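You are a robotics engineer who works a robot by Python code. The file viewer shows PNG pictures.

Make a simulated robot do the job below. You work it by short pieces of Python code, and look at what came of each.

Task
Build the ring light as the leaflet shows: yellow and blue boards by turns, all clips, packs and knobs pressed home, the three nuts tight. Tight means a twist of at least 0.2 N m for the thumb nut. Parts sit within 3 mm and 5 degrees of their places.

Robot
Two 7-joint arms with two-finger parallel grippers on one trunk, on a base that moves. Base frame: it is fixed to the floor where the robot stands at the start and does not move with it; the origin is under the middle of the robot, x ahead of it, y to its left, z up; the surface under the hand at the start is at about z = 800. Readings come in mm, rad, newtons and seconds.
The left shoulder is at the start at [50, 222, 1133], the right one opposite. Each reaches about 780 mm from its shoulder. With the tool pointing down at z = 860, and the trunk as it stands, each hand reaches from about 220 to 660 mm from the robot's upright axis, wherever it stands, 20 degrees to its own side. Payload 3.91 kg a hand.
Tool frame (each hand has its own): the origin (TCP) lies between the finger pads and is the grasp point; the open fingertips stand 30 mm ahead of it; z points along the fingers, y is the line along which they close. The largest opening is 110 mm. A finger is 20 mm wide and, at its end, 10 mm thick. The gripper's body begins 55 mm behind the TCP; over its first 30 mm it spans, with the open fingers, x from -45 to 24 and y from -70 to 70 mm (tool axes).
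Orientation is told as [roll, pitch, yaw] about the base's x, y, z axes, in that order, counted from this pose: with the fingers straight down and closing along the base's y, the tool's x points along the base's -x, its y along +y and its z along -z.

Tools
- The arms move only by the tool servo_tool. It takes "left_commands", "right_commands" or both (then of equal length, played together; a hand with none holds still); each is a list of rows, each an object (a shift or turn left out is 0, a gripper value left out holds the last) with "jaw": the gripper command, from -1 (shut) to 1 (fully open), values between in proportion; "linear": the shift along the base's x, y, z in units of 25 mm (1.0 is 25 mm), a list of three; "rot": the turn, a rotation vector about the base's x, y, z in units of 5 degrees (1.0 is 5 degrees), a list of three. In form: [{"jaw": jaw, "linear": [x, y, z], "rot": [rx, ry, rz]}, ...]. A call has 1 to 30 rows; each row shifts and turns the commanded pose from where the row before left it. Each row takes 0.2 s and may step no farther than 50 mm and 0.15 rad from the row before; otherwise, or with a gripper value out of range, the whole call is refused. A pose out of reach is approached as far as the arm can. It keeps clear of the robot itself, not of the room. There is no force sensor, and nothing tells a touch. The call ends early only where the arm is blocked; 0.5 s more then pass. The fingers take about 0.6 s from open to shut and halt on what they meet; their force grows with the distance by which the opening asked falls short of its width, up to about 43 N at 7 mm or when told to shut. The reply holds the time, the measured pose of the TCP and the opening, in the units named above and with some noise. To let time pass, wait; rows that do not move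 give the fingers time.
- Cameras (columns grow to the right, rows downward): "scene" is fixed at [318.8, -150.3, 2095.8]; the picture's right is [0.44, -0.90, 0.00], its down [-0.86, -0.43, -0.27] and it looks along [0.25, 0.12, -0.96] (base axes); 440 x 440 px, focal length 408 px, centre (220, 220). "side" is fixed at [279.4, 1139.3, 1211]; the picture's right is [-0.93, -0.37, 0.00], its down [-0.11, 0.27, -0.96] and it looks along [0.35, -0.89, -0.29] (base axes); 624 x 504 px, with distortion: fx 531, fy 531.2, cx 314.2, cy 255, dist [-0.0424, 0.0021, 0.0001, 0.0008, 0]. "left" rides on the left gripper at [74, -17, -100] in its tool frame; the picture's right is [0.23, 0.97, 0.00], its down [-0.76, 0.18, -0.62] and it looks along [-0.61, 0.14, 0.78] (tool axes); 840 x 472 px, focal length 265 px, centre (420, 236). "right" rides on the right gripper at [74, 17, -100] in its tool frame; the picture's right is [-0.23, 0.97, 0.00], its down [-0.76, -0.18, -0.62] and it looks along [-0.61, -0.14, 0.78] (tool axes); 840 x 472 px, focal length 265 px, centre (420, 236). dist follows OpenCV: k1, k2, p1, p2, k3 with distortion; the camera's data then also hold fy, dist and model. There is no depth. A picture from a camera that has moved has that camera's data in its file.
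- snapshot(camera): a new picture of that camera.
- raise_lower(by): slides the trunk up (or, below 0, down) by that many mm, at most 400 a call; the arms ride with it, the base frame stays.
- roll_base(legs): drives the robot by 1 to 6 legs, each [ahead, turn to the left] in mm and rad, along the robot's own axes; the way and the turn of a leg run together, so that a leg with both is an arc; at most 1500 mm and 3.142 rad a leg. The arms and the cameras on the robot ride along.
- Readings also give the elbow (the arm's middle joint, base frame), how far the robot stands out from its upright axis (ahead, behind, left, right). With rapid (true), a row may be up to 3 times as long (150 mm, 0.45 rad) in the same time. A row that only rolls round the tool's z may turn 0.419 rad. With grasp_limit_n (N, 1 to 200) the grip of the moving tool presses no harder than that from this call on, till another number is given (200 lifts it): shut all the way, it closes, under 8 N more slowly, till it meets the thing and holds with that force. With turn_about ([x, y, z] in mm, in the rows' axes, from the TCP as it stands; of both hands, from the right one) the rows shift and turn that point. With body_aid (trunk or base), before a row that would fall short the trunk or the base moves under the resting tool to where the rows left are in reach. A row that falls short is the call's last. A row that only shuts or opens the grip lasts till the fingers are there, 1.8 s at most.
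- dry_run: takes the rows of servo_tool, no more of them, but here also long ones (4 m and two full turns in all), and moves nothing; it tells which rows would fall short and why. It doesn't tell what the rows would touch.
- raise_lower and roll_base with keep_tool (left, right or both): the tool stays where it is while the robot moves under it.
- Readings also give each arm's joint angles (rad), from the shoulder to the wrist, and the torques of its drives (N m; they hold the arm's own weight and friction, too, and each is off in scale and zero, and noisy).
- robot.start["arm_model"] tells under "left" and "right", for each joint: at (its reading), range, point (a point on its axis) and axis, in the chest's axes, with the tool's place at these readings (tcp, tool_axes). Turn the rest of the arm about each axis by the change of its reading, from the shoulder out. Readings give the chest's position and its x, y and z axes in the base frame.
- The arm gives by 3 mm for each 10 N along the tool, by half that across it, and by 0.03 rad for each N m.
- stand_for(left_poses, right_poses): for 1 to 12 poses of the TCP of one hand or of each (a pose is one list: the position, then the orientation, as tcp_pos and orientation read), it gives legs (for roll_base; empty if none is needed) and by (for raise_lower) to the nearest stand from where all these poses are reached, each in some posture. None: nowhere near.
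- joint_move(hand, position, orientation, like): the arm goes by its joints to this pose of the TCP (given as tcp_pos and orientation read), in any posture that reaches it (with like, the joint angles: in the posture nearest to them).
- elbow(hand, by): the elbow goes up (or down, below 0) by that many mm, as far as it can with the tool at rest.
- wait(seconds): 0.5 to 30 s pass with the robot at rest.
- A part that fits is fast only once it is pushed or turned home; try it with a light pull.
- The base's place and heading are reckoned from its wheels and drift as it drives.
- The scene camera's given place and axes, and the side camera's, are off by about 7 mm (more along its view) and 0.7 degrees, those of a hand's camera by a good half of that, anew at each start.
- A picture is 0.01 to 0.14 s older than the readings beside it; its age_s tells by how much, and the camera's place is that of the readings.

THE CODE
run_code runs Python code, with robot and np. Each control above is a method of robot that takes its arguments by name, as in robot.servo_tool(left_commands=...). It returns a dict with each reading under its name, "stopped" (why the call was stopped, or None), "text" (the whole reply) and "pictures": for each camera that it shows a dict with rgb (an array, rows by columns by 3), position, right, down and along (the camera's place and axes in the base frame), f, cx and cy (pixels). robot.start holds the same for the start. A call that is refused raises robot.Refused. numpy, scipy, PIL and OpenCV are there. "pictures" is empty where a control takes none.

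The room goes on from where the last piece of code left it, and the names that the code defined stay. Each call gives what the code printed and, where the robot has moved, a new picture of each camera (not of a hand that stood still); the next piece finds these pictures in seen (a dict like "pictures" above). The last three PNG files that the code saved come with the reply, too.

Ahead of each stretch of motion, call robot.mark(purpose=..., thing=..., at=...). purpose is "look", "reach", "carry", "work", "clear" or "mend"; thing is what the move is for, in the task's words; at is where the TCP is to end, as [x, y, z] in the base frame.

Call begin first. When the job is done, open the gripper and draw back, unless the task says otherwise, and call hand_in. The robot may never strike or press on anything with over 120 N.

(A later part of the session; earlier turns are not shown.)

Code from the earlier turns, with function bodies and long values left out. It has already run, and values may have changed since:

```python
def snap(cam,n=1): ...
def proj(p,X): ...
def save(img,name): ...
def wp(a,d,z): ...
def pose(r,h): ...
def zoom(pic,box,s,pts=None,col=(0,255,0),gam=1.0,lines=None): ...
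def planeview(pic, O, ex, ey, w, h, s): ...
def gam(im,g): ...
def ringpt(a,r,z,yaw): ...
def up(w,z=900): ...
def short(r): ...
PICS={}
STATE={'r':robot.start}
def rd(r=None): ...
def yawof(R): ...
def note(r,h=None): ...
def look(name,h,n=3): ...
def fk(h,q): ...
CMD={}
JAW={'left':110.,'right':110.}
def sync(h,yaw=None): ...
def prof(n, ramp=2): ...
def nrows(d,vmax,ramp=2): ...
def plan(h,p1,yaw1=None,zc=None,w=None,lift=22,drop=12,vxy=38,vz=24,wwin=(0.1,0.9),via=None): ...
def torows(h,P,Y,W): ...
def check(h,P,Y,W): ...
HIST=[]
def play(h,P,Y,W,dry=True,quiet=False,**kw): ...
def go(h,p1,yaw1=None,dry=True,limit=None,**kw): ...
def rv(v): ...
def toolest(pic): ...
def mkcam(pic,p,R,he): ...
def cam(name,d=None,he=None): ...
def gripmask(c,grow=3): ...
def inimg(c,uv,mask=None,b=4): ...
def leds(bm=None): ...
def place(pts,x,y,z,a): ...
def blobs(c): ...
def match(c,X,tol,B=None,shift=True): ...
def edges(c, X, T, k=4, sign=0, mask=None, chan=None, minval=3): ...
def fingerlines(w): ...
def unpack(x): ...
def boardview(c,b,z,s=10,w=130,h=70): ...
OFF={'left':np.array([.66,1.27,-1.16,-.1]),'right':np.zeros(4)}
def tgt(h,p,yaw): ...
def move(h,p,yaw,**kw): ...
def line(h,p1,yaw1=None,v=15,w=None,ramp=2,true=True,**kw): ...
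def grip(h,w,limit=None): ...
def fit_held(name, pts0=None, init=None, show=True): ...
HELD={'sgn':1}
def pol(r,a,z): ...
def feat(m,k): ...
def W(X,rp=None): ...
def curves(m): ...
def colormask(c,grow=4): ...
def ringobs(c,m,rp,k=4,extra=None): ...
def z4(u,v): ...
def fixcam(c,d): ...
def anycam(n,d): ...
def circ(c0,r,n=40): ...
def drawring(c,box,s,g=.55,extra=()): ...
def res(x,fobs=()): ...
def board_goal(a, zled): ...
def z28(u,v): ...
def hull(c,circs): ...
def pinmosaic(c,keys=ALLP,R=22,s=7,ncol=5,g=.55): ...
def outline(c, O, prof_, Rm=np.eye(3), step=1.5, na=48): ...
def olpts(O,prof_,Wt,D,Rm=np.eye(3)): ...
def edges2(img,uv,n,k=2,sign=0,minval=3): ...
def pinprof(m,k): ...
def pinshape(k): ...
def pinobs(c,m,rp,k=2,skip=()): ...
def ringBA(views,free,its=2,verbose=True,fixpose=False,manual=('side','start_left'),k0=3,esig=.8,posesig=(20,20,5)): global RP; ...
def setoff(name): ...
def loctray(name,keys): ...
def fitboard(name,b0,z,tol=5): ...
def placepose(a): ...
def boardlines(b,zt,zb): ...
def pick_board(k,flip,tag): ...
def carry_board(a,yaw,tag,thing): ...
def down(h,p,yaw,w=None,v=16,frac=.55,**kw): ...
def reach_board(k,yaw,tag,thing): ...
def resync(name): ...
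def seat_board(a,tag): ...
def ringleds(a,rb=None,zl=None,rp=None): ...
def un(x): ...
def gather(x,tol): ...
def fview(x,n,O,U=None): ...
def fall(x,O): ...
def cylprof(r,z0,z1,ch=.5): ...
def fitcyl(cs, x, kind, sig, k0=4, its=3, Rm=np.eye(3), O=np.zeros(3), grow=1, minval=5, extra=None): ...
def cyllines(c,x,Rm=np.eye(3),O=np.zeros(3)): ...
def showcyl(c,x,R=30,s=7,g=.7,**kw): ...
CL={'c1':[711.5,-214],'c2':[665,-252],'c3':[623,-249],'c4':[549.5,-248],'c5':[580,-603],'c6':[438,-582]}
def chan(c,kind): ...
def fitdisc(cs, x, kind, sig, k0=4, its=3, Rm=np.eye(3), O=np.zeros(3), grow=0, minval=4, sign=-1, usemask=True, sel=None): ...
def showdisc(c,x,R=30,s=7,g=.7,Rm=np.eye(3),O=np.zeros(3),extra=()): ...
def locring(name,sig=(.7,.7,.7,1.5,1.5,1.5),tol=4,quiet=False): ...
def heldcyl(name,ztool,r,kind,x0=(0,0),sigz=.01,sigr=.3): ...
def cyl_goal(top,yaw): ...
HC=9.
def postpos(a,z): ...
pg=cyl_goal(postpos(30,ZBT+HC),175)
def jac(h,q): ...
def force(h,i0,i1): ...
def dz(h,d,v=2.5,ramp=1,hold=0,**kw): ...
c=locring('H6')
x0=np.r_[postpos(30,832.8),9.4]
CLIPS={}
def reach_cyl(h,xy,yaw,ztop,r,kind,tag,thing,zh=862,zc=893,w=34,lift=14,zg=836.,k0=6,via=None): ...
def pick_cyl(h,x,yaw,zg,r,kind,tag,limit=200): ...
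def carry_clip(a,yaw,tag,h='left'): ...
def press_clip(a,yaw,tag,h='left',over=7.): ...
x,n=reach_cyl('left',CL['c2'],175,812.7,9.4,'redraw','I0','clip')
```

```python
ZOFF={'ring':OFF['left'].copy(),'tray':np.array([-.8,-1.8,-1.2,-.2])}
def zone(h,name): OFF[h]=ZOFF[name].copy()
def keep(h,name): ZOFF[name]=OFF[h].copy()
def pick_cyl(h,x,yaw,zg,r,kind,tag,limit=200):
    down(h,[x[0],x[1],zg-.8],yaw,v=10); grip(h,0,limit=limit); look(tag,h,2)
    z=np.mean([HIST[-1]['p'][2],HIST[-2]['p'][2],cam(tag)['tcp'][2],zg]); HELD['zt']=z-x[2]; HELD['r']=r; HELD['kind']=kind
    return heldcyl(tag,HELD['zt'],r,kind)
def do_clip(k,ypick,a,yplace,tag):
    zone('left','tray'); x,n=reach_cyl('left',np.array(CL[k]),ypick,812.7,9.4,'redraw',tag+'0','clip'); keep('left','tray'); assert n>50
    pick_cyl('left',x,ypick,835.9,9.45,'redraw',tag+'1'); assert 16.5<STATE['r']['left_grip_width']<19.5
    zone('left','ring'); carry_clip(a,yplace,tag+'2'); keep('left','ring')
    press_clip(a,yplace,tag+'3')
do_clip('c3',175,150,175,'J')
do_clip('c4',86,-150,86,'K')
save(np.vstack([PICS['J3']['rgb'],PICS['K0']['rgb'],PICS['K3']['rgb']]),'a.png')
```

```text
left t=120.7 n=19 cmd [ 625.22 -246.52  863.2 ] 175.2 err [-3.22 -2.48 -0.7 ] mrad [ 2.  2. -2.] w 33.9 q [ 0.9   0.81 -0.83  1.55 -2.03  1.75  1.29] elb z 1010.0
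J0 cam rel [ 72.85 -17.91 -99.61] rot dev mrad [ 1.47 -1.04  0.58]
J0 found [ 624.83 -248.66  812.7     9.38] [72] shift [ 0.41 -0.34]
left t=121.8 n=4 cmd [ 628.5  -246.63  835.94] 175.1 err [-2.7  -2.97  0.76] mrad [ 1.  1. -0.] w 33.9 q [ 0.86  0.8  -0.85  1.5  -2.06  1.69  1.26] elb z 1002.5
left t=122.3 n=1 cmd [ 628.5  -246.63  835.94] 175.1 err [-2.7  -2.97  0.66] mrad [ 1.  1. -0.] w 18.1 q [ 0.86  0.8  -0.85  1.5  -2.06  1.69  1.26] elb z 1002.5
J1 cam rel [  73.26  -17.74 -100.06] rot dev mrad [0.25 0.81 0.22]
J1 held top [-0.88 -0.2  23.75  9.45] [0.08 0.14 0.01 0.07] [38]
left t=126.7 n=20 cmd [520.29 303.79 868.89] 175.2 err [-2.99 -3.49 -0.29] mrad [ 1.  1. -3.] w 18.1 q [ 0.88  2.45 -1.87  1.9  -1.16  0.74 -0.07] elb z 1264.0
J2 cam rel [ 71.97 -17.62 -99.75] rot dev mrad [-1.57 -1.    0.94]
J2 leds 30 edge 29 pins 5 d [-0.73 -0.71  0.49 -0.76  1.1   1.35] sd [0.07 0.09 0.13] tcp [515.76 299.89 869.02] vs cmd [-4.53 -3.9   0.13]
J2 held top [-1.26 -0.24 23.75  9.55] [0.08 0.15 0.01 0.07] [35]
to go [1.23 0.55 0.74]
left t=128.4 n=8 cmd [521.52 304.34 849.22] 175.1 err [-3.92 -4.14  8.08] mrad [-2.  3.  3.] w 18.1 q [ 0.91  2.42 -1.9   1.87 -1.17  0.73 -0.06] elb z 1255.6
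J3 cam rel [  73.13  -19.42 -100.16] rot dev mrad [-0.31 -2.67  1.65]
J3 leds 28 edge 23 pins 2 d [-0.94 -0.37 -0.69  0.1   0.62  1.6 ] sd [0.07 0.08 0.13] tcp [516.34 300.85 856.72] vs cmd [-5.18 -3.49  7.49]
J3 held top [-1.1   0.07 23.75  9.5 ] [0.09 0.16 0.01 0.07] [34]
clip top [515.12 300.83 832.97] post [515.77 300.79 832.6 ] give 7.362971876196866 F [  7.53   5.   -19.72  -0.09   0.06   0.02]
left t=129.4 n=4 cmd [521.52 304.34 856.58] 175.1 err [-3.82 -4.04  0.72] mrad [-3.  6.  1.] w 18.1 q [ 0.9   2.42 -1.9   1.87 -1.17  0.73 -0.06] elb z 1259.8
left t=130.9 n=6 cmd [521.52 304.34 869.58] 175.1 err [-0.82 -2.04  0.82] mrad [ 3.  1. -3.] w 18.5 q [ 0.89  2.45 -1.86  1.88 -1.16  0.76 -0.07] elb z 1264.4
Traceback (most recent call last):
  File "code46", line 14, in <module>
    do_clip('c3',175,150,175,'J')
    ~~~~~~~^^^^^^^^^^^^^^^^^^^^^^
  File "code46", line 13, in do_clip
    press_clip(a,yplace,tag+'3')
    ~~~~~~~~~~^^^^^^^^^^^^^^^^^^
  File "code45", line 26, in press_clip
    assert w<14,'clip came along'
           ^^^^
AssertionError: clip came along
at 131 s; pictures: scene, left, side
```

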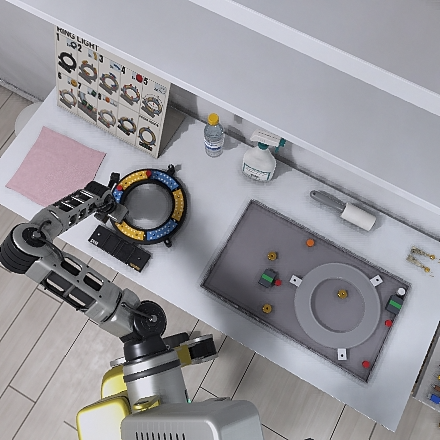

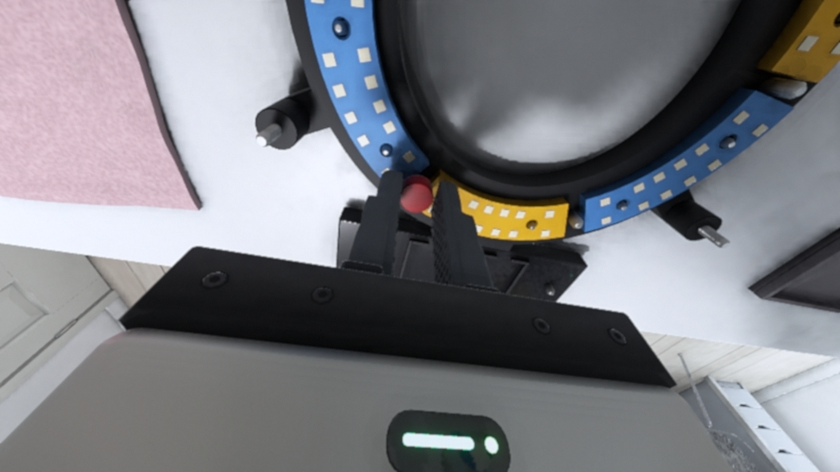

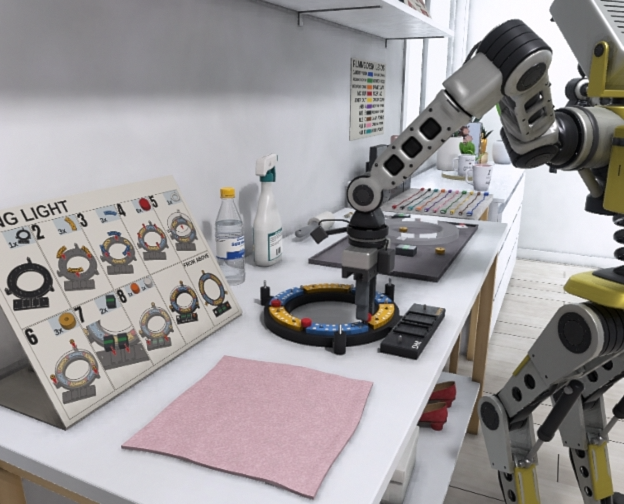

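```python
robot.mark(purpose='mend',thing='clip',at=[517.,300.,857.])
grip('left',0,limit=200)
look('J4','left',3); c=locring('J4'); setoff('J4'); x=heldcyl('J4',HELD['zt'],9.45,'redraw'); print(cyl_goal(postpos(150,837+HC),175)-c['tcp'])
save(np.hstack([showdisc(cam(n),x,40,7,Rm=cam(n)['R'],O=cam(n)['tcp']) for n in ('J2','J3','J4')]),'a.png')
```

```text
left t=131.5 n=1 cmd [521.52 304.34 869.58] 175.1 err [-1.92 -3.44  1.52] mrad [ 3.  1. -3.] w 17.8 q [ 0.89  2.45 -1.86  1.89 -1.16  0.75 -0.07] elb z 1266.5
J4 cam rel [ 72.48 -18.49 -98.22] rot dev mrad [-1.91 -2.09  0.66]
J4 leds 30 edge 29 pins 4 d [-1.13 -0.13 -0.28 -0.09 -0.15  4.36] sd [0.08 0.09 0.14] tcp [517.87 301.39 870.15] vs cmd [-3.65 -2.95  0.56]
J4 held top [ 0.14 -0.52 23.75  9.06] [0.07 0.14 0.01 0.06] [40]
[-2.29 -1.1  -0.39]
at 132 s; pictures: scene, side, a.png
```

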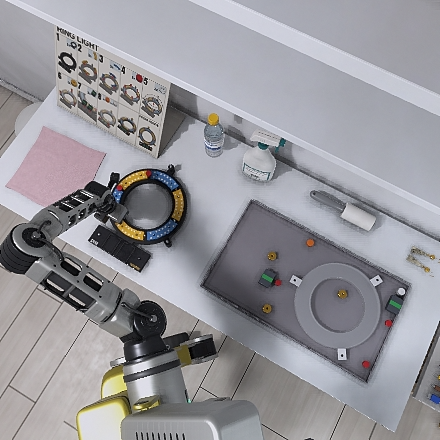

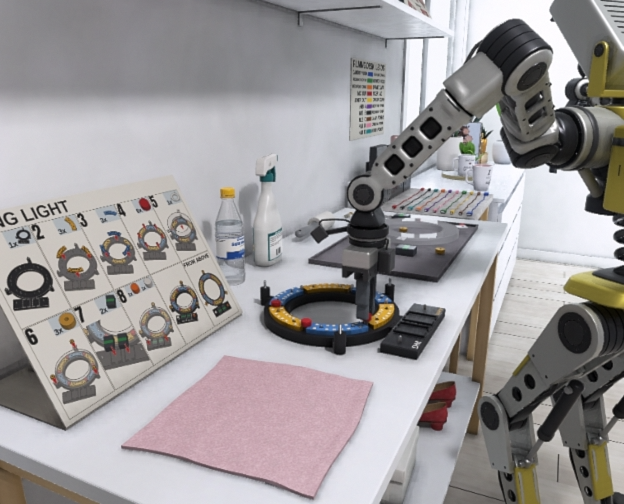

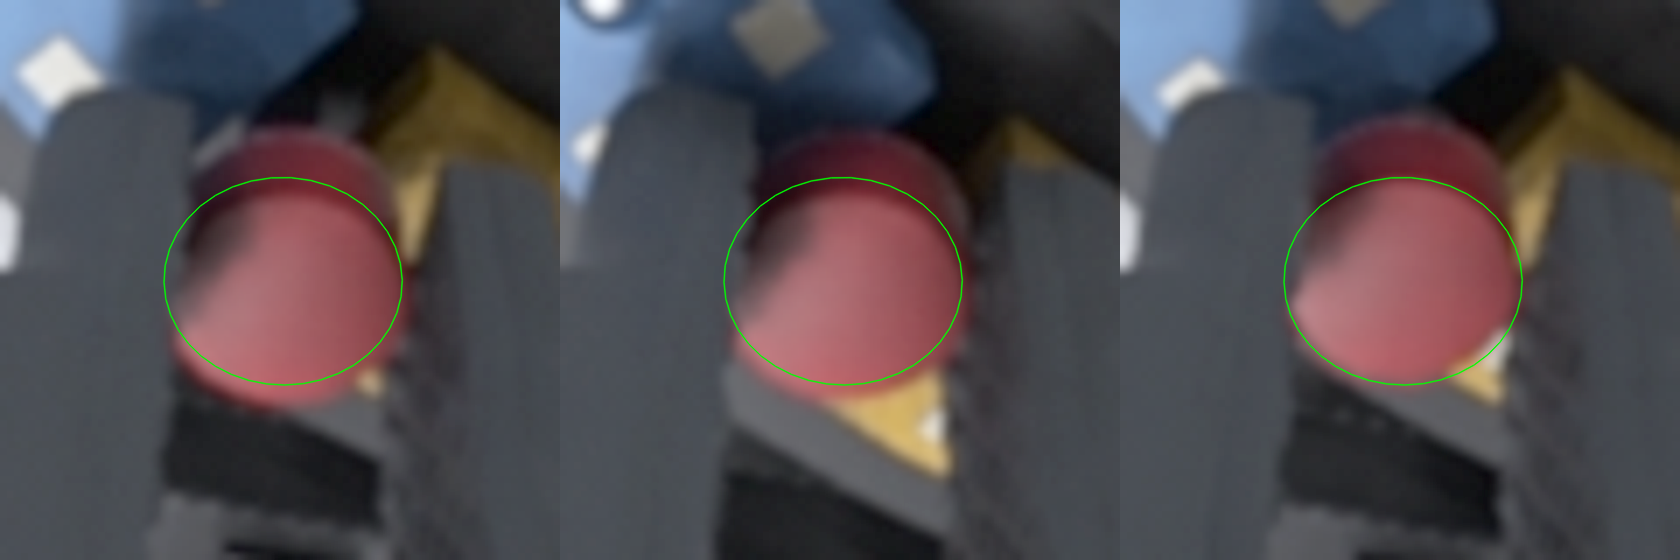

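```python
HELD['zt']=25.7; x=heldcyl('J4',HELD['zt'],9.45,'redraw')
h='left'; yaw=175; pg=cyl_goal(postpos(150,832.7),yaw); robot.mark(purpose='work',thing='clip',at=[float(v) for v in pg])
down(h,pg-[0,0,10],yaw,v=3.5,frac=.16,dry=False)
look('J5',h,3); c=locring('J5'); x=heldcyl('J5',HELD['zt'],9.45,'redraw'); top=c['tcp']+c['R']@x[:3]
give=c['tcp'][2]-CMD[h]['p'][2]-OFF[h][2]; print('clip top',top,'post',postpos(150,832.7),'give',give,'F',force(h,-2,-1))
assert abs(top[2]-832.7)<2.5
dz(h,give+3,v=3.5)
look('J6',h,3); c2=locring('J6'); x=heldcyl('J6',HELD['zt'],9.45,'redraw'); print('rose',c2['tcp']-c['tcp'],'F',force(h,-3,-1))
save(np.hstack([showdisc(cam(n),x,40,7,Rm=cam(n)['R'],O=cam(n)['tcp']) for n in ('J4','J5','J6')]),'a.png')
```

```text
J4 held top [-0.98 -0.32 25.7   9.19] [0.07 0.14 0.01 0.06] [40]
left t=133.8 n=9 cmd [520.37 303.34 847.84] 174.9 err [-1.77 -2.34 12.86] mrad [ 2. -5.  2.] w 18.0 q [ 0.89  2.42 -1.89  1.87 -1.17  0.72 -0.06] elb z 1261.0
J5 cam rel [  73.16  -17.65 -100.1 ] rot dev mrad [ 0.14 -0.96  0.05]
J5 leds 28 edge 24 pins 3 d [-0.59 -0.64  0.09  0.38  0.03  3.75] sd [0.07 0.08 0.13] tcp [517.68 300.65 860.85] vs cmd [-2.69 -2.69 13.01]
J5 held top [-1.51 -0.18 25.7   9.4 ] [0.08 0.12 0.01 0.07] [37]
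clip top [516.31 301.   835.14] post [515.77 300.79 832.7 ] give 12.44704962713115 F [  1.57   3.29 -33.81   0.02  -0.01   0.04]
left t=135.4 n=6 cmd [520.37 303.34 863.29] 174.9 err [-1.87 -2.84  1.31] mrad [3. 1. 2.] w 17.8 q [ 0.88  2.44 -1.88  1.89 -1.16  0.73 -0.06] elb z 1264.7
J6 cam rel [ 72.93 -18.18 -99.42] rot dev mrad [-1.79 -1.26  2.68]
J6 leds 29 edge 27 pins 4 d [-0.71 -0.59 -1.21 -0.23  0.12  0.81] sd [0.07 0.09 0.14] tcp [517.37 300.43 863.19] vs cmd [-3.   -2.91 -0.1 ]
J6 held top [-1.94 -0.13 25.7   9.4 ] [0.07 0.14 0.01 0.06] [38]
rose [-0.31 -0.23  2.34] F [-0.97 -0.94 -0.61  0.05 -0.02 -0.01]
at 135 s; pictures: scene, left, side, a.png
```

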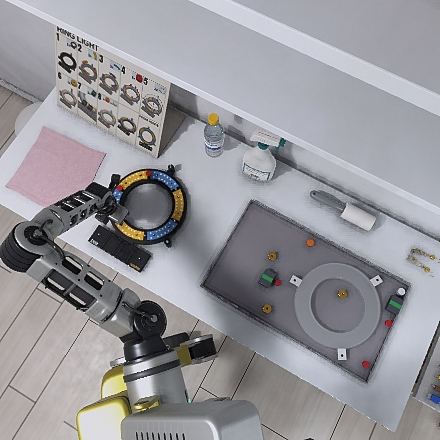

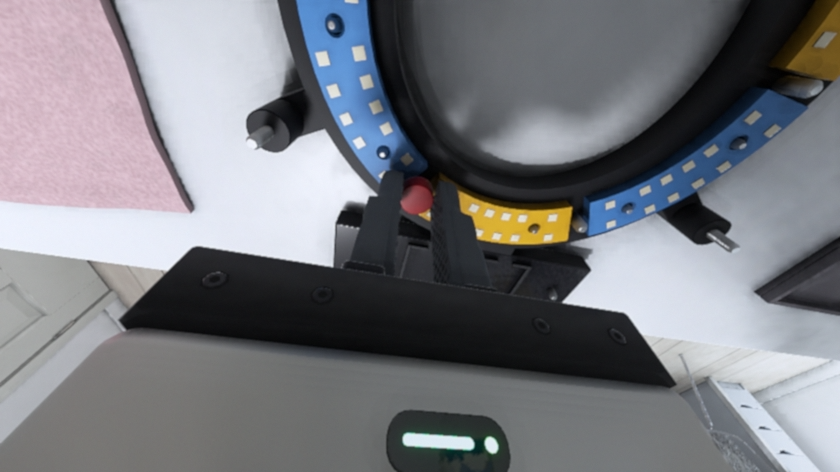

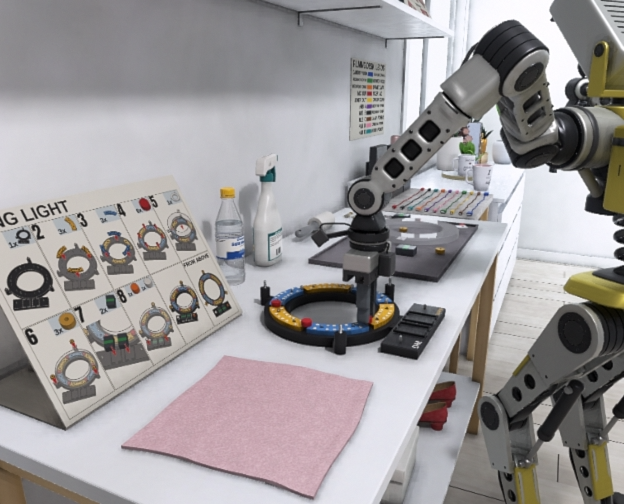

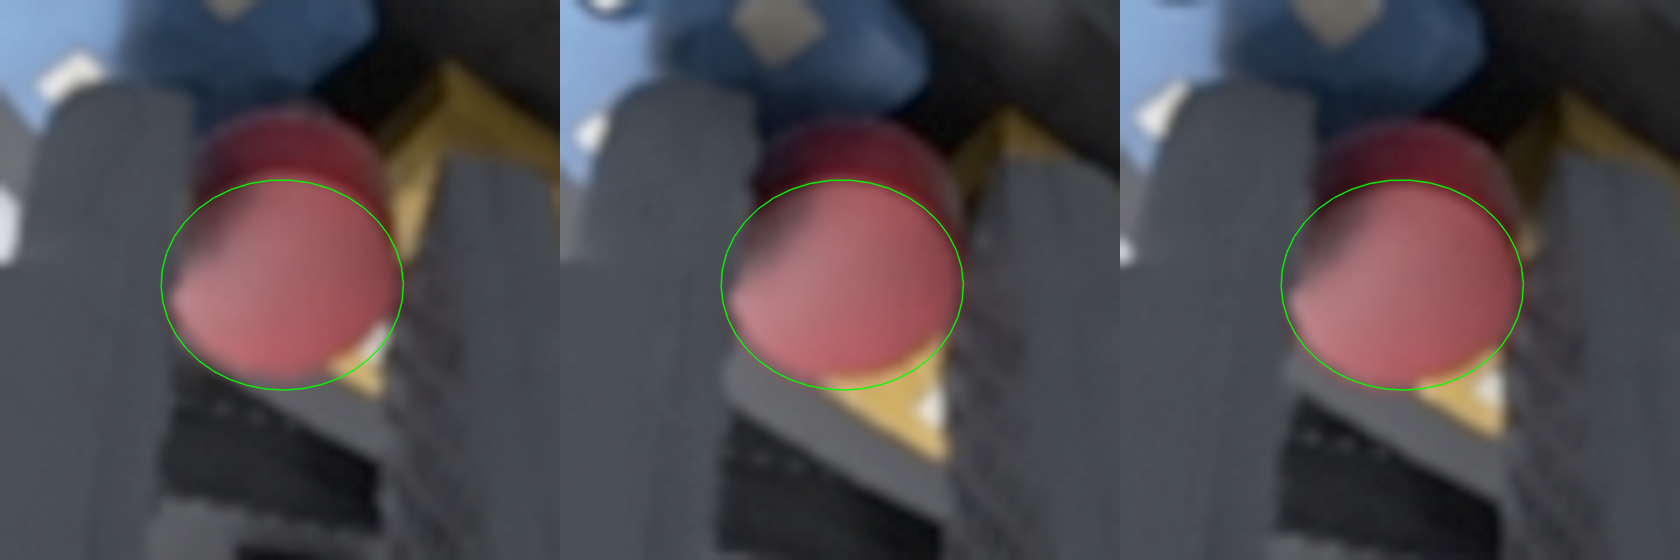

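```python
sdp=snap('side',6); sdc=fixcam(sdp,PICS['side']['d']); c=cam('J6')
L=[proj(sdc,np.array([c['tcp']+c['R']@np.array(q) for q in [(10,-19,10),(10,-19,30),(-10,-19,30),(-10,-19,10)]])),proj(sdc,circ(postpos(150,824.3),10)),proj(sdc,circ(postpos(90,824.3),10)),proj(sdc,circ(postpos(90,833),10))]
save(np.vstack([zoom(sdc,(295,295,395,340),14,gam=.7),zoom(sdc,(295,295,395,340),14,gam=.7,lines=L)]),'a.png')
save(np.vstack([np.hstack([zoom(PICS[n],(392,165,446,225),7,gam=.6) for n in ns]) for ns in (('J1','J2','J3'),('J4','J5','J6'))]),'b.png')
```

```text
at 135 s; pictures: a.png, b.png
```

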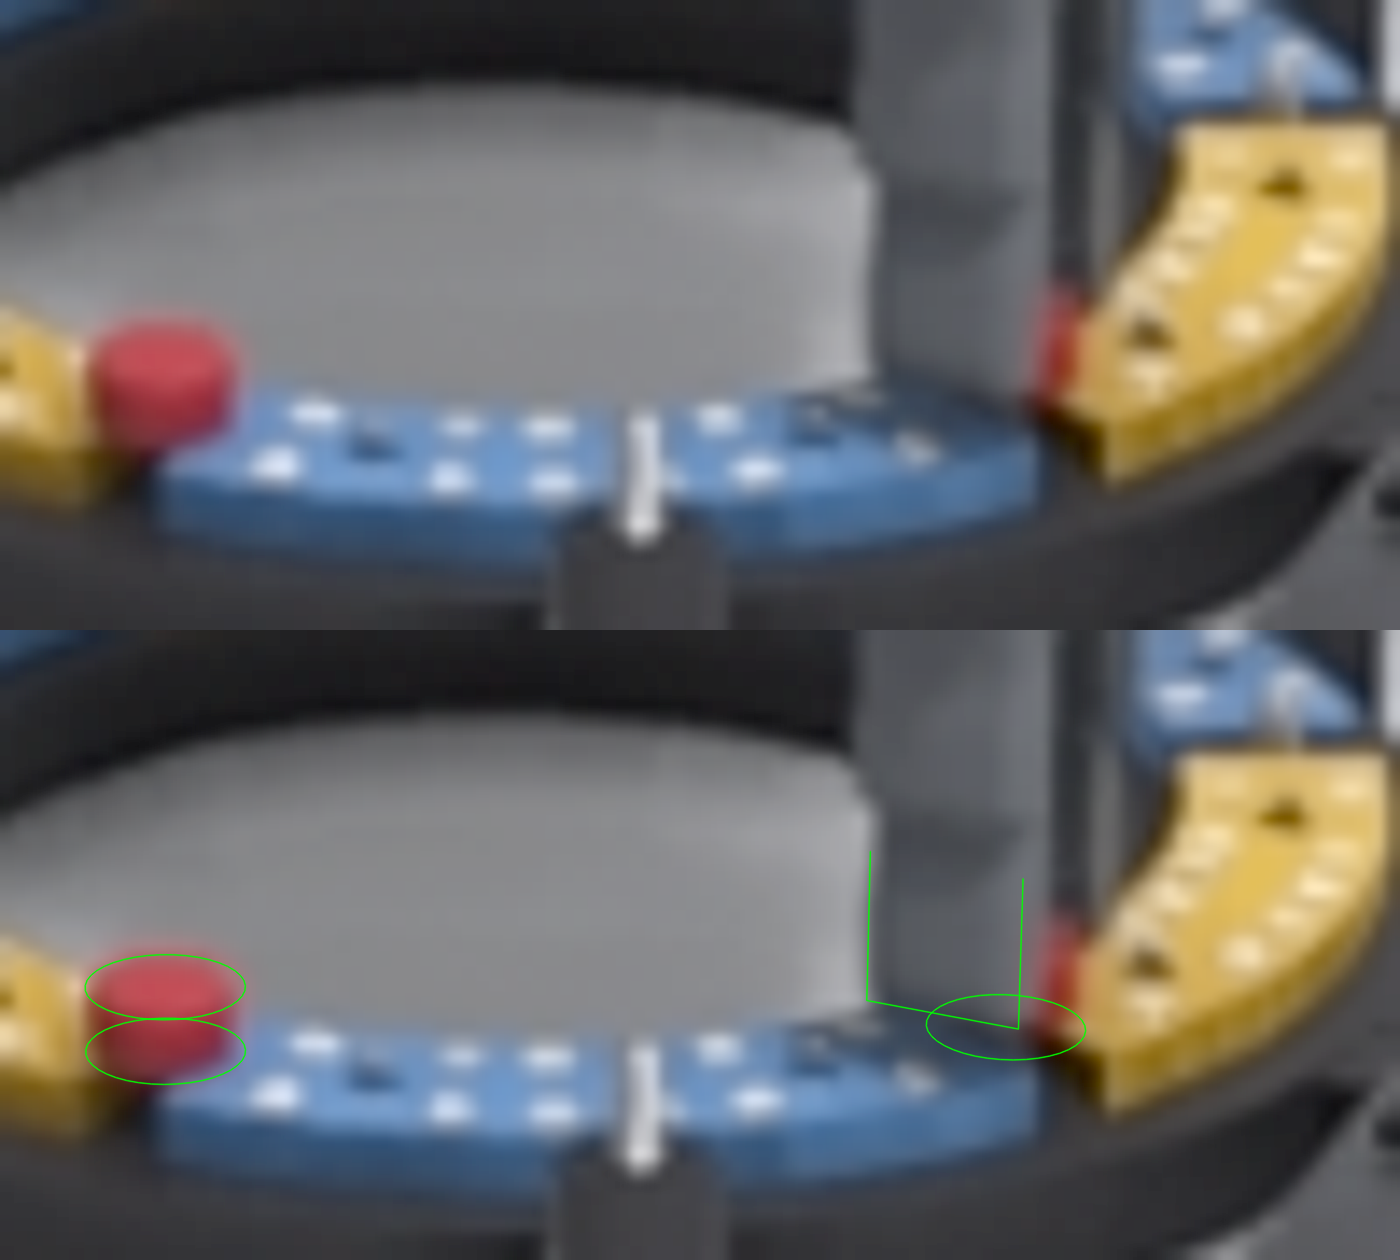

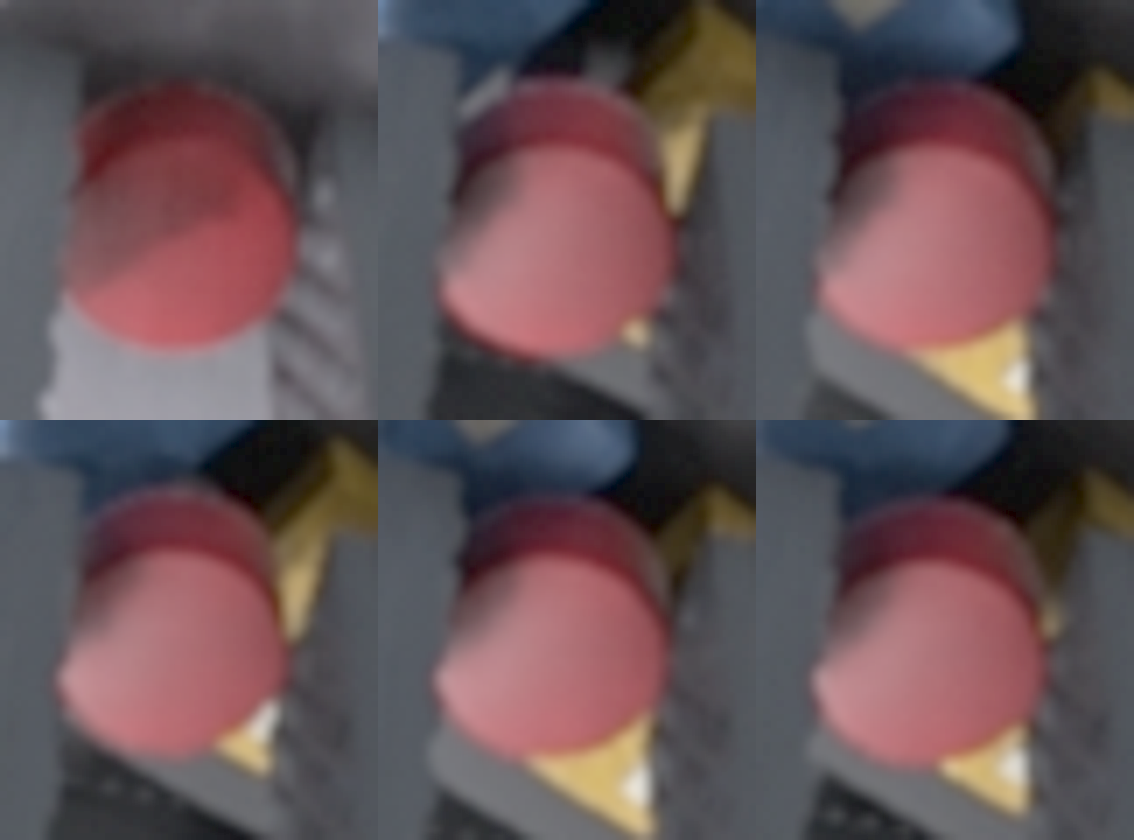

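```python
h='left'; robot.mark(purpose='mend',thing='clip',at=[516.,301.,856.])
OFF[h]=np.array([-3.3,-2.9,.4,OFF[h][3]])
dz(h,-2.3,v=3); grip(h,24)
p=postpos(150,856.2); line(h,p,175,v=3,ramp=1,dry=False)
grip(h,0,limit=200); look('J7',h,3); c=locring('J7')
HELD['zt']=c['tcp'][2]-832.8; x=heldcyl('J7',HELD['zt'],9.45,'redraw'); print('top',c['tcp']+c['R']@x[:3],postpos(150,832.8))
dz(h,22,v=7)
look('J8',h,3); c=locring('J8'); setoff('J8'); x=heldcyl('J8',HELD['zt'],9.45,'redraw'); print('to go',cyl_goal(postpos(150,832.8),175)-c['tcp'])
```

```text
left t=136.1 n=1 cmd [520.37 303.34 860.99] 174.9 err [-2.07 -2.74  0.31] mrad [3. 1. 2.] w 17.8 q [ 0.88  2.43 -1.89  1.88 -1.16  0.72 -0.06] elb z 1261.8
left t=136.7 n=1 cmd [520.37 303.34 860.99] 174.9 err [-2.07 -2.84  0.41] mrad [3. 1. 2.] w 23.7 q [ 0.88  2.43 -1.88  1.88 -1.16  0.72 -0.06] elb z 1261.8
left t=137.4 n=2 cmd [519.07 303.69 855.8 ] 174.9 err [-2.67 -2.49  0.2 ] mrad [3. 2. 2.] w 23.7 q [ 0.89  2.42 -1.9   1.88 -1.17  0.71 -0.06] elb z 1261.0
left t=138.0 n=1 cmd [519.07 303.69 855.8 ] 174.9 err [-2.57 -2.79  0.3 ] mrad [1. 2. 2.] w 17.7 q [ 0.89  2.42 -1.9   1.88 -1.17  0.71 -0.06] elb z 1261.0
J7 cam rel [  73.86  -17.67 -100.43] rot dev mrad [ 0.33 -1.09 -0.65]
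J7 leds 28 edge 23 pins 3 d [-0.39  0.04 -0.41  0.01 -0.18 -0.45] sd [0.06 0.08 0.13] tcp [516.06 301.21 855.88] vs cmd [-3.01 -2.48  0.08]
J7 held top [-1.83  0.03 23.08  9.66] [0.08 0.15 0.01 0.07] [34]
top [514.17 301.37 832.8 ] [515.77 300.79 832.8 ]
left t=139.4 n=5 cmd [519.07 303.69 877.8 ] 174.9 err [-3.87 -2.49  1.3 ] mrad [3. 2. 2.] w 17.7 q [ 0.88  2.48 -1.84  1.9  -1.16  0.77 -0.07] elb z 1270.4
J8 cam rel [ 75.21 -18.49 -99.4 ] rot dev mrad [-1.27 -0.44 -0.67]
J8 leds 32 edge 34 pins 5 d [-0.41 -0.79 -0.25 -0.47  0.07 -0.5 ] sd [0.08 0.09 0.15] tcp [515.31 300.93 878.62] vs cmd [-3.75 -2.76  0.82]
J8 held top [ 0.07  0.21 23.08 11.75] [0.1  0.23 0.01 0.09] [25]
to go [  0.4    0.08 -22.74]
at 139 s; pictures: scene, left, side
```

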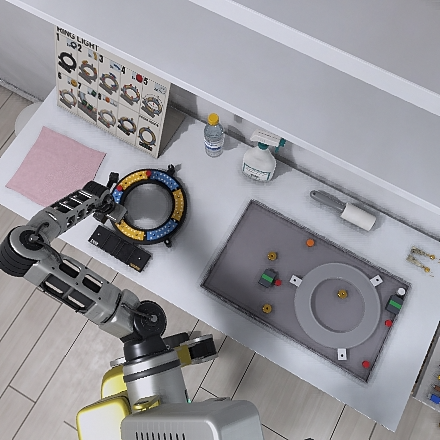

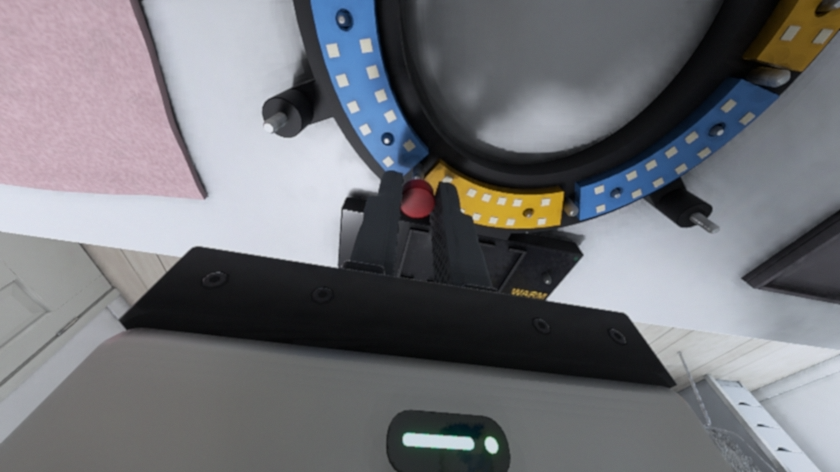

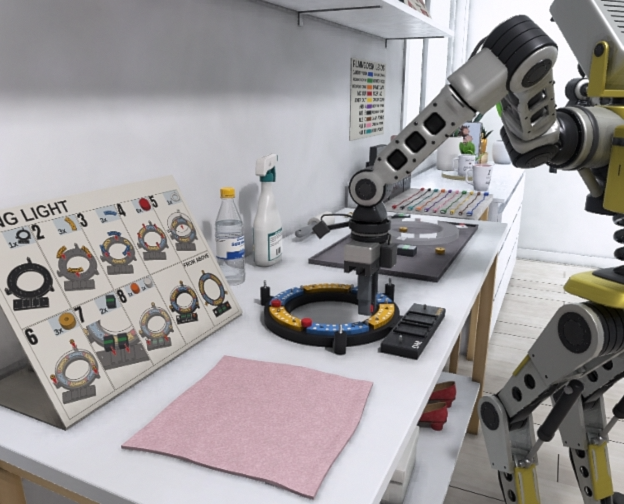

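```python
sdp2=snap('side',6); sdc2=fixcam(sdp2,PICS['side']['d']); c8=cam('J8')
x=heldcyl('J8',23.08,9.5,'redraw',x0=(-1.9,0),sigr=.05)
ims=[]
for sc_,c,zs in ((sdc,cam('J6'),(25.7,27.9)),(sdc2,c8,(21,23.1))):
    row=[]
    for z in zs:
        xx=-1.9-(z-(25.7 if c is not c8 else 23.1))*.57
        L=[proj(sc_,c['tcp']+circ([xx,0,zz],10)@c['R'].T) for zz in (z,z+9)]
        row.append(zoom(sc_,(350,298,385,330),18,gam=.7,lines=L))
    ims.append(np.hstack(row))
    r=chan(sc_,'redonly')[300:326,368:374]; r=np.clip(r-15,0,None).sum(1); print(np.round(r), (r*(np.arange(300,326)+.5)).sum()/r.sum(), [proj(sc_,c['tcp']+c['R']@[-11,3,z+4.5])[0] for z in zs])
save(np.vstack(ims),'a.png')
save(np.hstack([zoom(PICS[n],(392,165,446,225),7,gam=.6) for n in ('J3','J6','J7','J8')]),'b.png')
```

```text
J8 held top [-2.34  0.31 23.08  9.52] [0.09 0.15 0.01 0.04] [28]
[  0.   0.   0.   0.   0.   0.   0.   0.   0.   0.   0.   0.   0.   0.   0.  21. 102. 187. 253. 277. 271. 255. 209. 137.  58.  16.] 320.24188129899215 [array([372.67, 319.09]), array([372.63, 320.24])]
[  0.   0.   0.   0.  17.  85. 145. 171. 171. 157. 133.  83.  19.   0.   0.  11.  37.  42.  45.  49.  51.  39.  30.  30.  30.  20.] 311.8062271062271 [array([374.11, 308.71]), array([374.07, 309.83])]
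at 139 s; pictures: a.png, b.png
```

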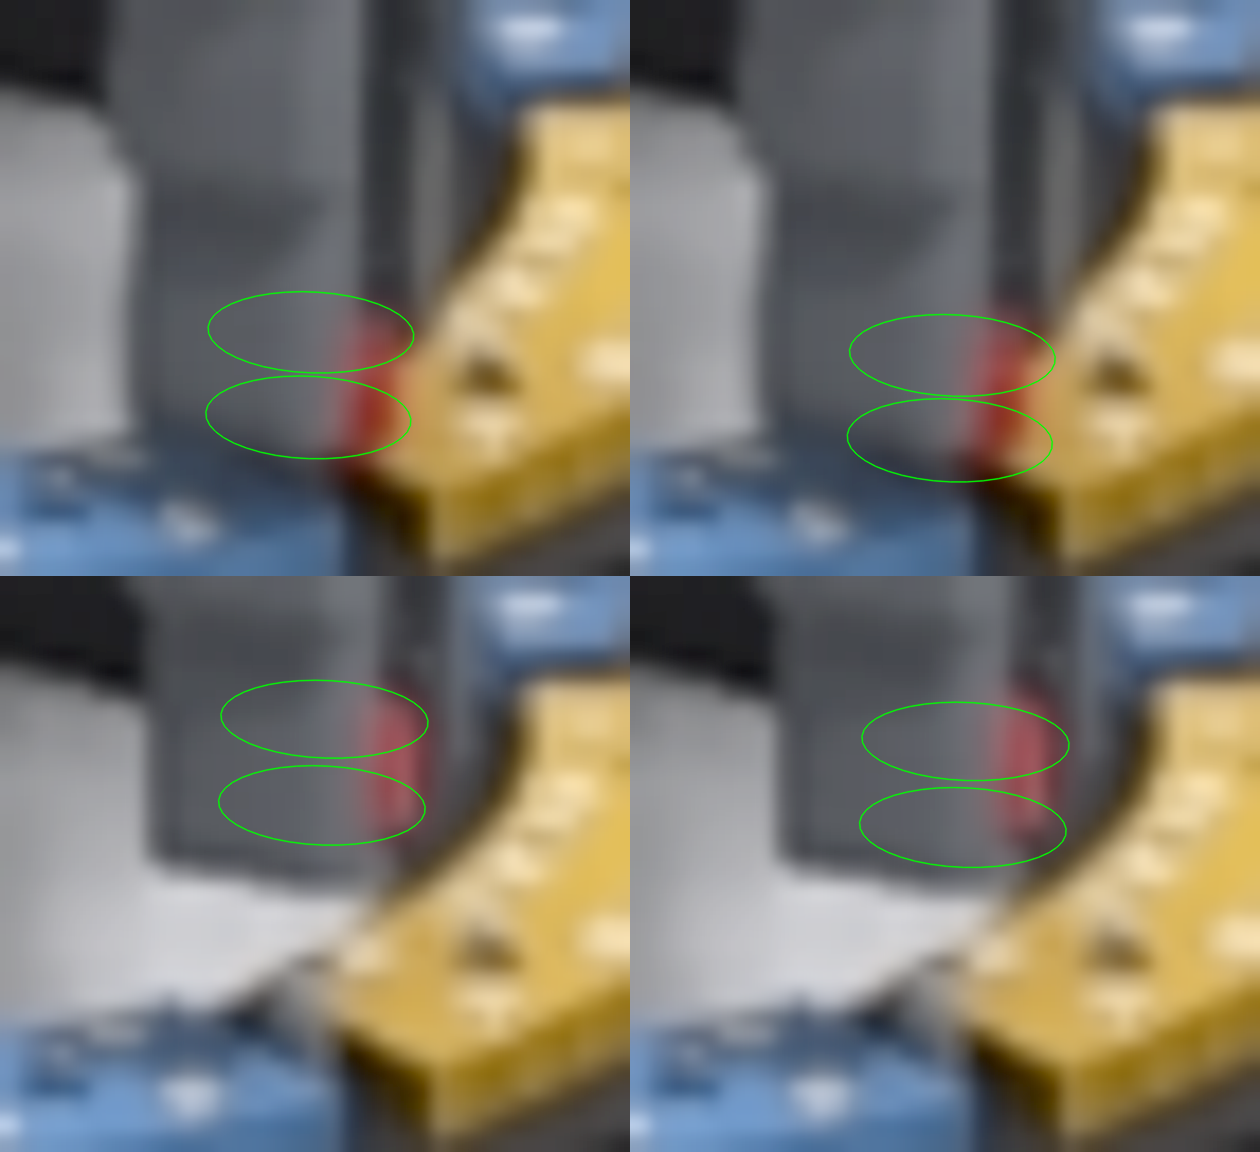

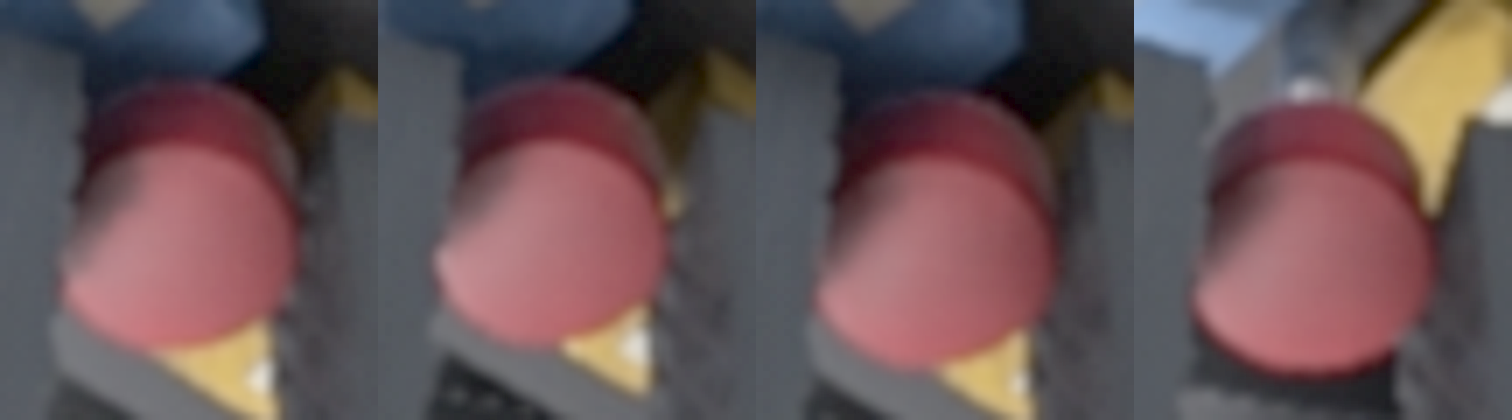

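```python
HELD['c'][:2]=[-1.8,0.05]
def press(h,top,yaw,tag,over,kind,r,frac=None,v=3.5):
    pg=cyl_goal(top,yaw); robot.mark(purpose='work',thing=HELD.get('thing','clip'),at=[float(v) for v in pg])
    tot=CMD[h]['p'][2]+OFF[h][2]-pg[2]+over
    down(h,pg-[0,0,over],yaw,v=v,frac=3/tot if frac is None else frac,dry=False); HELD['i0']=len(HIST)-2
    look(tag,h,3); c=locring(tag); x0=HELD['c'].copy(); x=heldcyl(tag,HELD['zt'],r,kind,x0=x0[:2],sigr=.1); t=c['tcp']+c['R']@x[:3]
    give=c['tcp'][2]-CMD[h]['p'][2]-OFF[h][2]; print('top',t,'wanted',top,'give %.1f'%give,'F',force(h,-2,-1)); HELD['pressed']=c['tcp'].copy()
    return t,give
def pull(h,give,amount,tag,kind,r):
    dz(h,give+amount,v=3.5); look(tag,h,3); c=locring(tag); x=heldcyl(tag,HELD['zt'],r,kind,x0=HELD['c'][:2],sigr=.1)
    rose=c['tcp'][2]-HELD['pressed'][2]; print('rose %.2f of %.1f'%(rose,amount),'F',force(h,HELD['i0'],-1)); return rose
t,give=press('left',postpos(150,832.8),175,'J9',9,'redraw',9.5)
assert 5<give<12
rose=pull('left',give,2.5,'J10','redraw',9.5)
```

```text
left t=142.0 n=12 cmd [521.32 303.45 846.06] 174.9 err [-1.92 -1.75  8.84] mrad [3. 2. 4.] w 17.7 q [ 0.9   2.41 -1.91  1.87 -1.17  0.72 -0.06] elb z 1259.1
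J9 cam rel [  72.42  -17.3  -100.69] rot dev mrad [-1.36  0.29  3.4 ]
J9 leds 28 edge 22 pins 3 d [-1.98 -1.25  0.6  -0.3   0.64  0.38] sd [0.06 0.08 0.13] tcp [516.8  300.64 855.78] vs cmd [-4.52 -2.81  9.72]
J9 held top [-1.87  0.16 23.08  9.6 ] [0.1  0.18 0.01 0.07] [30]
top [514.87 300.7  832.71] wanted [515.77 300.79 832.8 ] give 8.9 F [  7.06   1.2  -30.16   0.08  -0.05   0.03]
left t=143.3 n=5 cmd [521.32 303.45 857.46] 174.9 err [-3.72 -3.85 -0.36] mrad [1. 5. 4.] w 17.7 q [ 0.89  2.42 -1.9   1.88 -1.17  0.72 -0.05] elb z 1259.7
J10 cam rel [ 74.08 -17.76 -98.55] rot dev mrad [0.29 0.47 2.44]
J10 leds 27 edge 24 pins 2 d [-0.71  0.57 -0.11  0.11  0.35  0.68] sd [0.06 0.08 0.13] tcp [516.95 300.51 856.4 ] vs cmd [-4.36 -2.94 -1.06]
J10 held top [-1.85  0.11 23.08  9.61] [0.1  0.2  0.01 0.06] [30]
rose 0.62 of 2.5 F [ 2.54 -2.15  1.92  0.14 -0.08 -0.03]
at 143 s; pictures: scene, left, side
```

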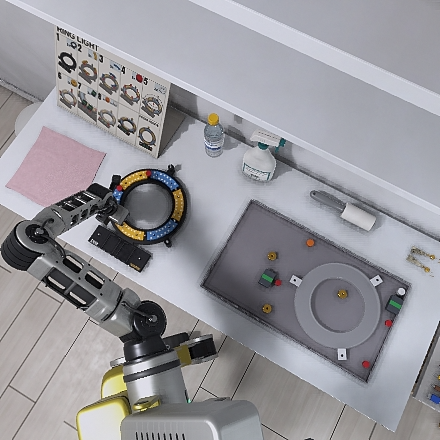

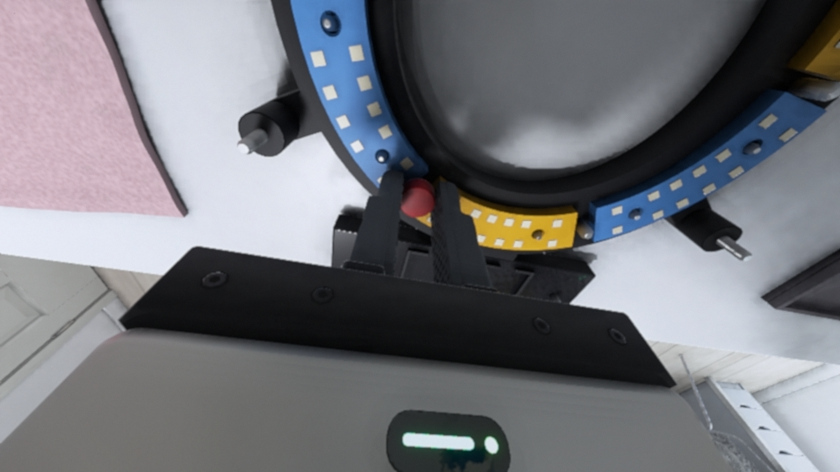

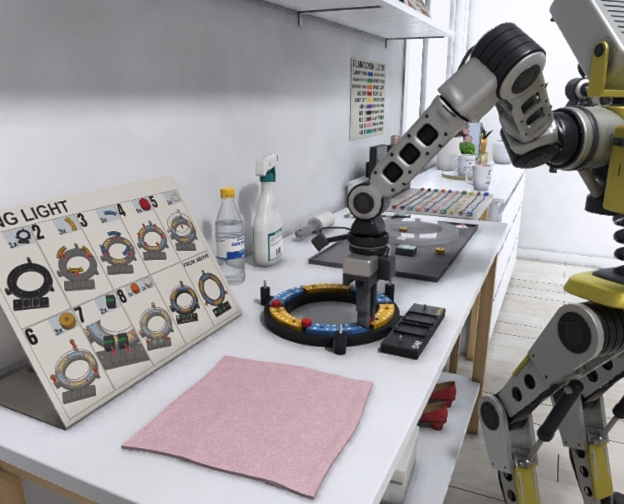

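```python
rose=pull('left',0,1.8,'J11','redraw',9.5)
save(np.hstack([zoom(PICS[n],(370,130,470,230),5,gam=.6) for n in ('J9','J10','J11')]),'b.png')
```

```text
left t=144.0 n=1 cmd [521.32 303.45 859.26] 174.9 err [-3.82 -2.55 -0.56] mrad [1. 5. 2.] w 17.7 q [ 0.89  2.42 -1.89  1.88 -1.17  0.72 -0.06] elb z 1260.1
J11 cam rel [ 73.44 -17.86 -99.55] rot dev mrad [-0.53 -0.96  0.89]
J11 leds 27 edge 25 pins 2 d [-0.23 -0.49  0.08 -0.65 -0.67  0.99] sd [0.07 0.08 0.13] tcp [517.06 300.77 858.62] vs cmd [-4.26 -2.67 -0.64]
J11 held top [-1.9   0.24 23.08  9.58] [0.09 0.18 0.01 0.06] [32]
rose 2.84 of 1.8 F [ 3.6  -0.66 -0.22  0.1  -0.02  0.08]
at 144 s; pictures: scene, side, b.png
```

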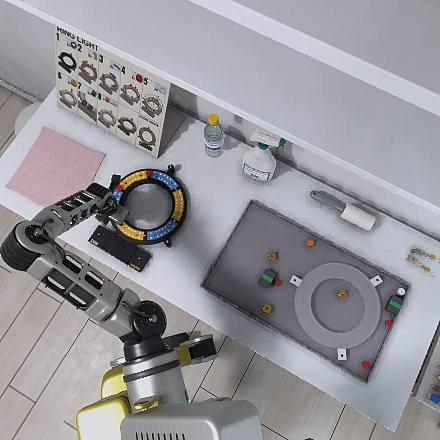

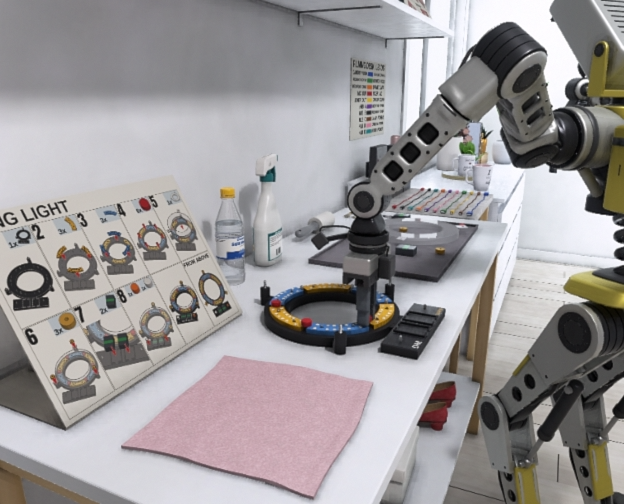

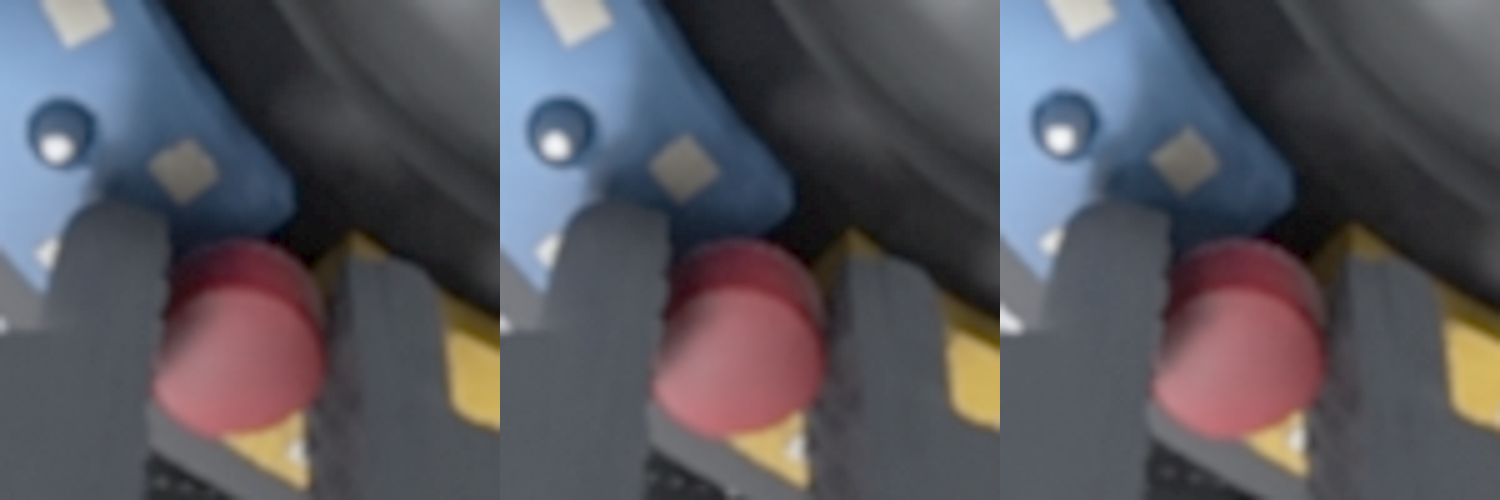

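```python
def locrel(name,ref):
    c=cam(ref); p=PICS[name]; p['te']=(np.r_[c['tcp'][:2],toolest(p)[0][2]],c['R']); return locring(name,sig=(3,3,5,.6,.6,.6),quiet=True)
def tq(h,n=4):
    return np.mean([robot.wait(seconds=.5)[h+'_joint torques'] for i in range(n)],0)
def Fz(h,t0,t1):
    J=jac(h,STATE['r'][h+'_joint angles'])[2]; w=1/np.array([.4,.4,.2,.2,.1,.1,.06])**2
    return (J*w)@(t1-t0)/((J*w)@J)
h='left'; T_up=tq(h)
for n in ('J9','J10','J11'): print(n,locrel(n,'J9' if n!='J9' else 'J10')['tcp'])
robot.mark(purpose='mend',thing='clip',at=[517.,301.,856.])
dz(h,16,v=7); 
dz(h,-16.5,v=5)
robot.mark(purpose='work',thing='clip',at=[517.,301.,856.])
for i,st_ in enumerate([0,-1.3,-1.3,-1.5,-3,-6]):
    if st_: dz(h,st_,v=3.1,quiet=True)
    n='P%d'%i; p=snap(h,2); r=STATE['r']; p['tcp'],p['R']=pose(r,h); p['w']=r[h+'_grip_width']; p['hand']=h; PICS[n]=p
    c=locrel(n,'J9'); print('cmd %.2f true'%CMD[h]['p'][2],c['tcp'],'diff %.2f'%(c['tcp'][2]-CMD[h]['p'][2]),'Fz %.1f'%Fz(h,T_up,np.array(r[h+'_joint torques'])))
```

```text
J9 [516.84 300.67 855.75]
J10 [516.95 300.51 856.4 ]
J11 [517.06 300.74 858.7 ]
left t=147.3 n=4 cmd [521.32 303.45 875.26] 174.9 err [-2.72 -3.25 -0.16] mrad [1. 1. 0.] w 17.7 q [ 0.87  2.46 -1.84  1.9  -1.15  0.76 -0.07] elb z 1271.1
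left t=148.6 n=5 cmd [521.32 303.45 858.76] 174.9 err [-4.42 -3.15  0.14] mrad [1. 3. 2.] w 17.7 q [ 0.9   2.43 -1.89  1.88 -1.18  0.73 -0.05] elb z 1257.5
cmd 858.76 true [518.31 300.21 860.74] diff 1.97 Fz -3.0
cmd 857.46 true [516.96 300.46 858.25] diff 0.79 Fz 0.7
cmd 856.16 true [516.88 300.6  856.91] diff 0.75 Fz 0.6
cmd 854.66 true [516.98 300.72 856.11] diff 1.44 Fz -0.7
cmd 851.66 true [516.94 300.59 855.74] diff 4.08 Fz -7.2
cmd 845.66 true [516.96 300.55 855.81] diff 10.14 Fz -22.1
at 151 s; pictures: scene, left, side
```

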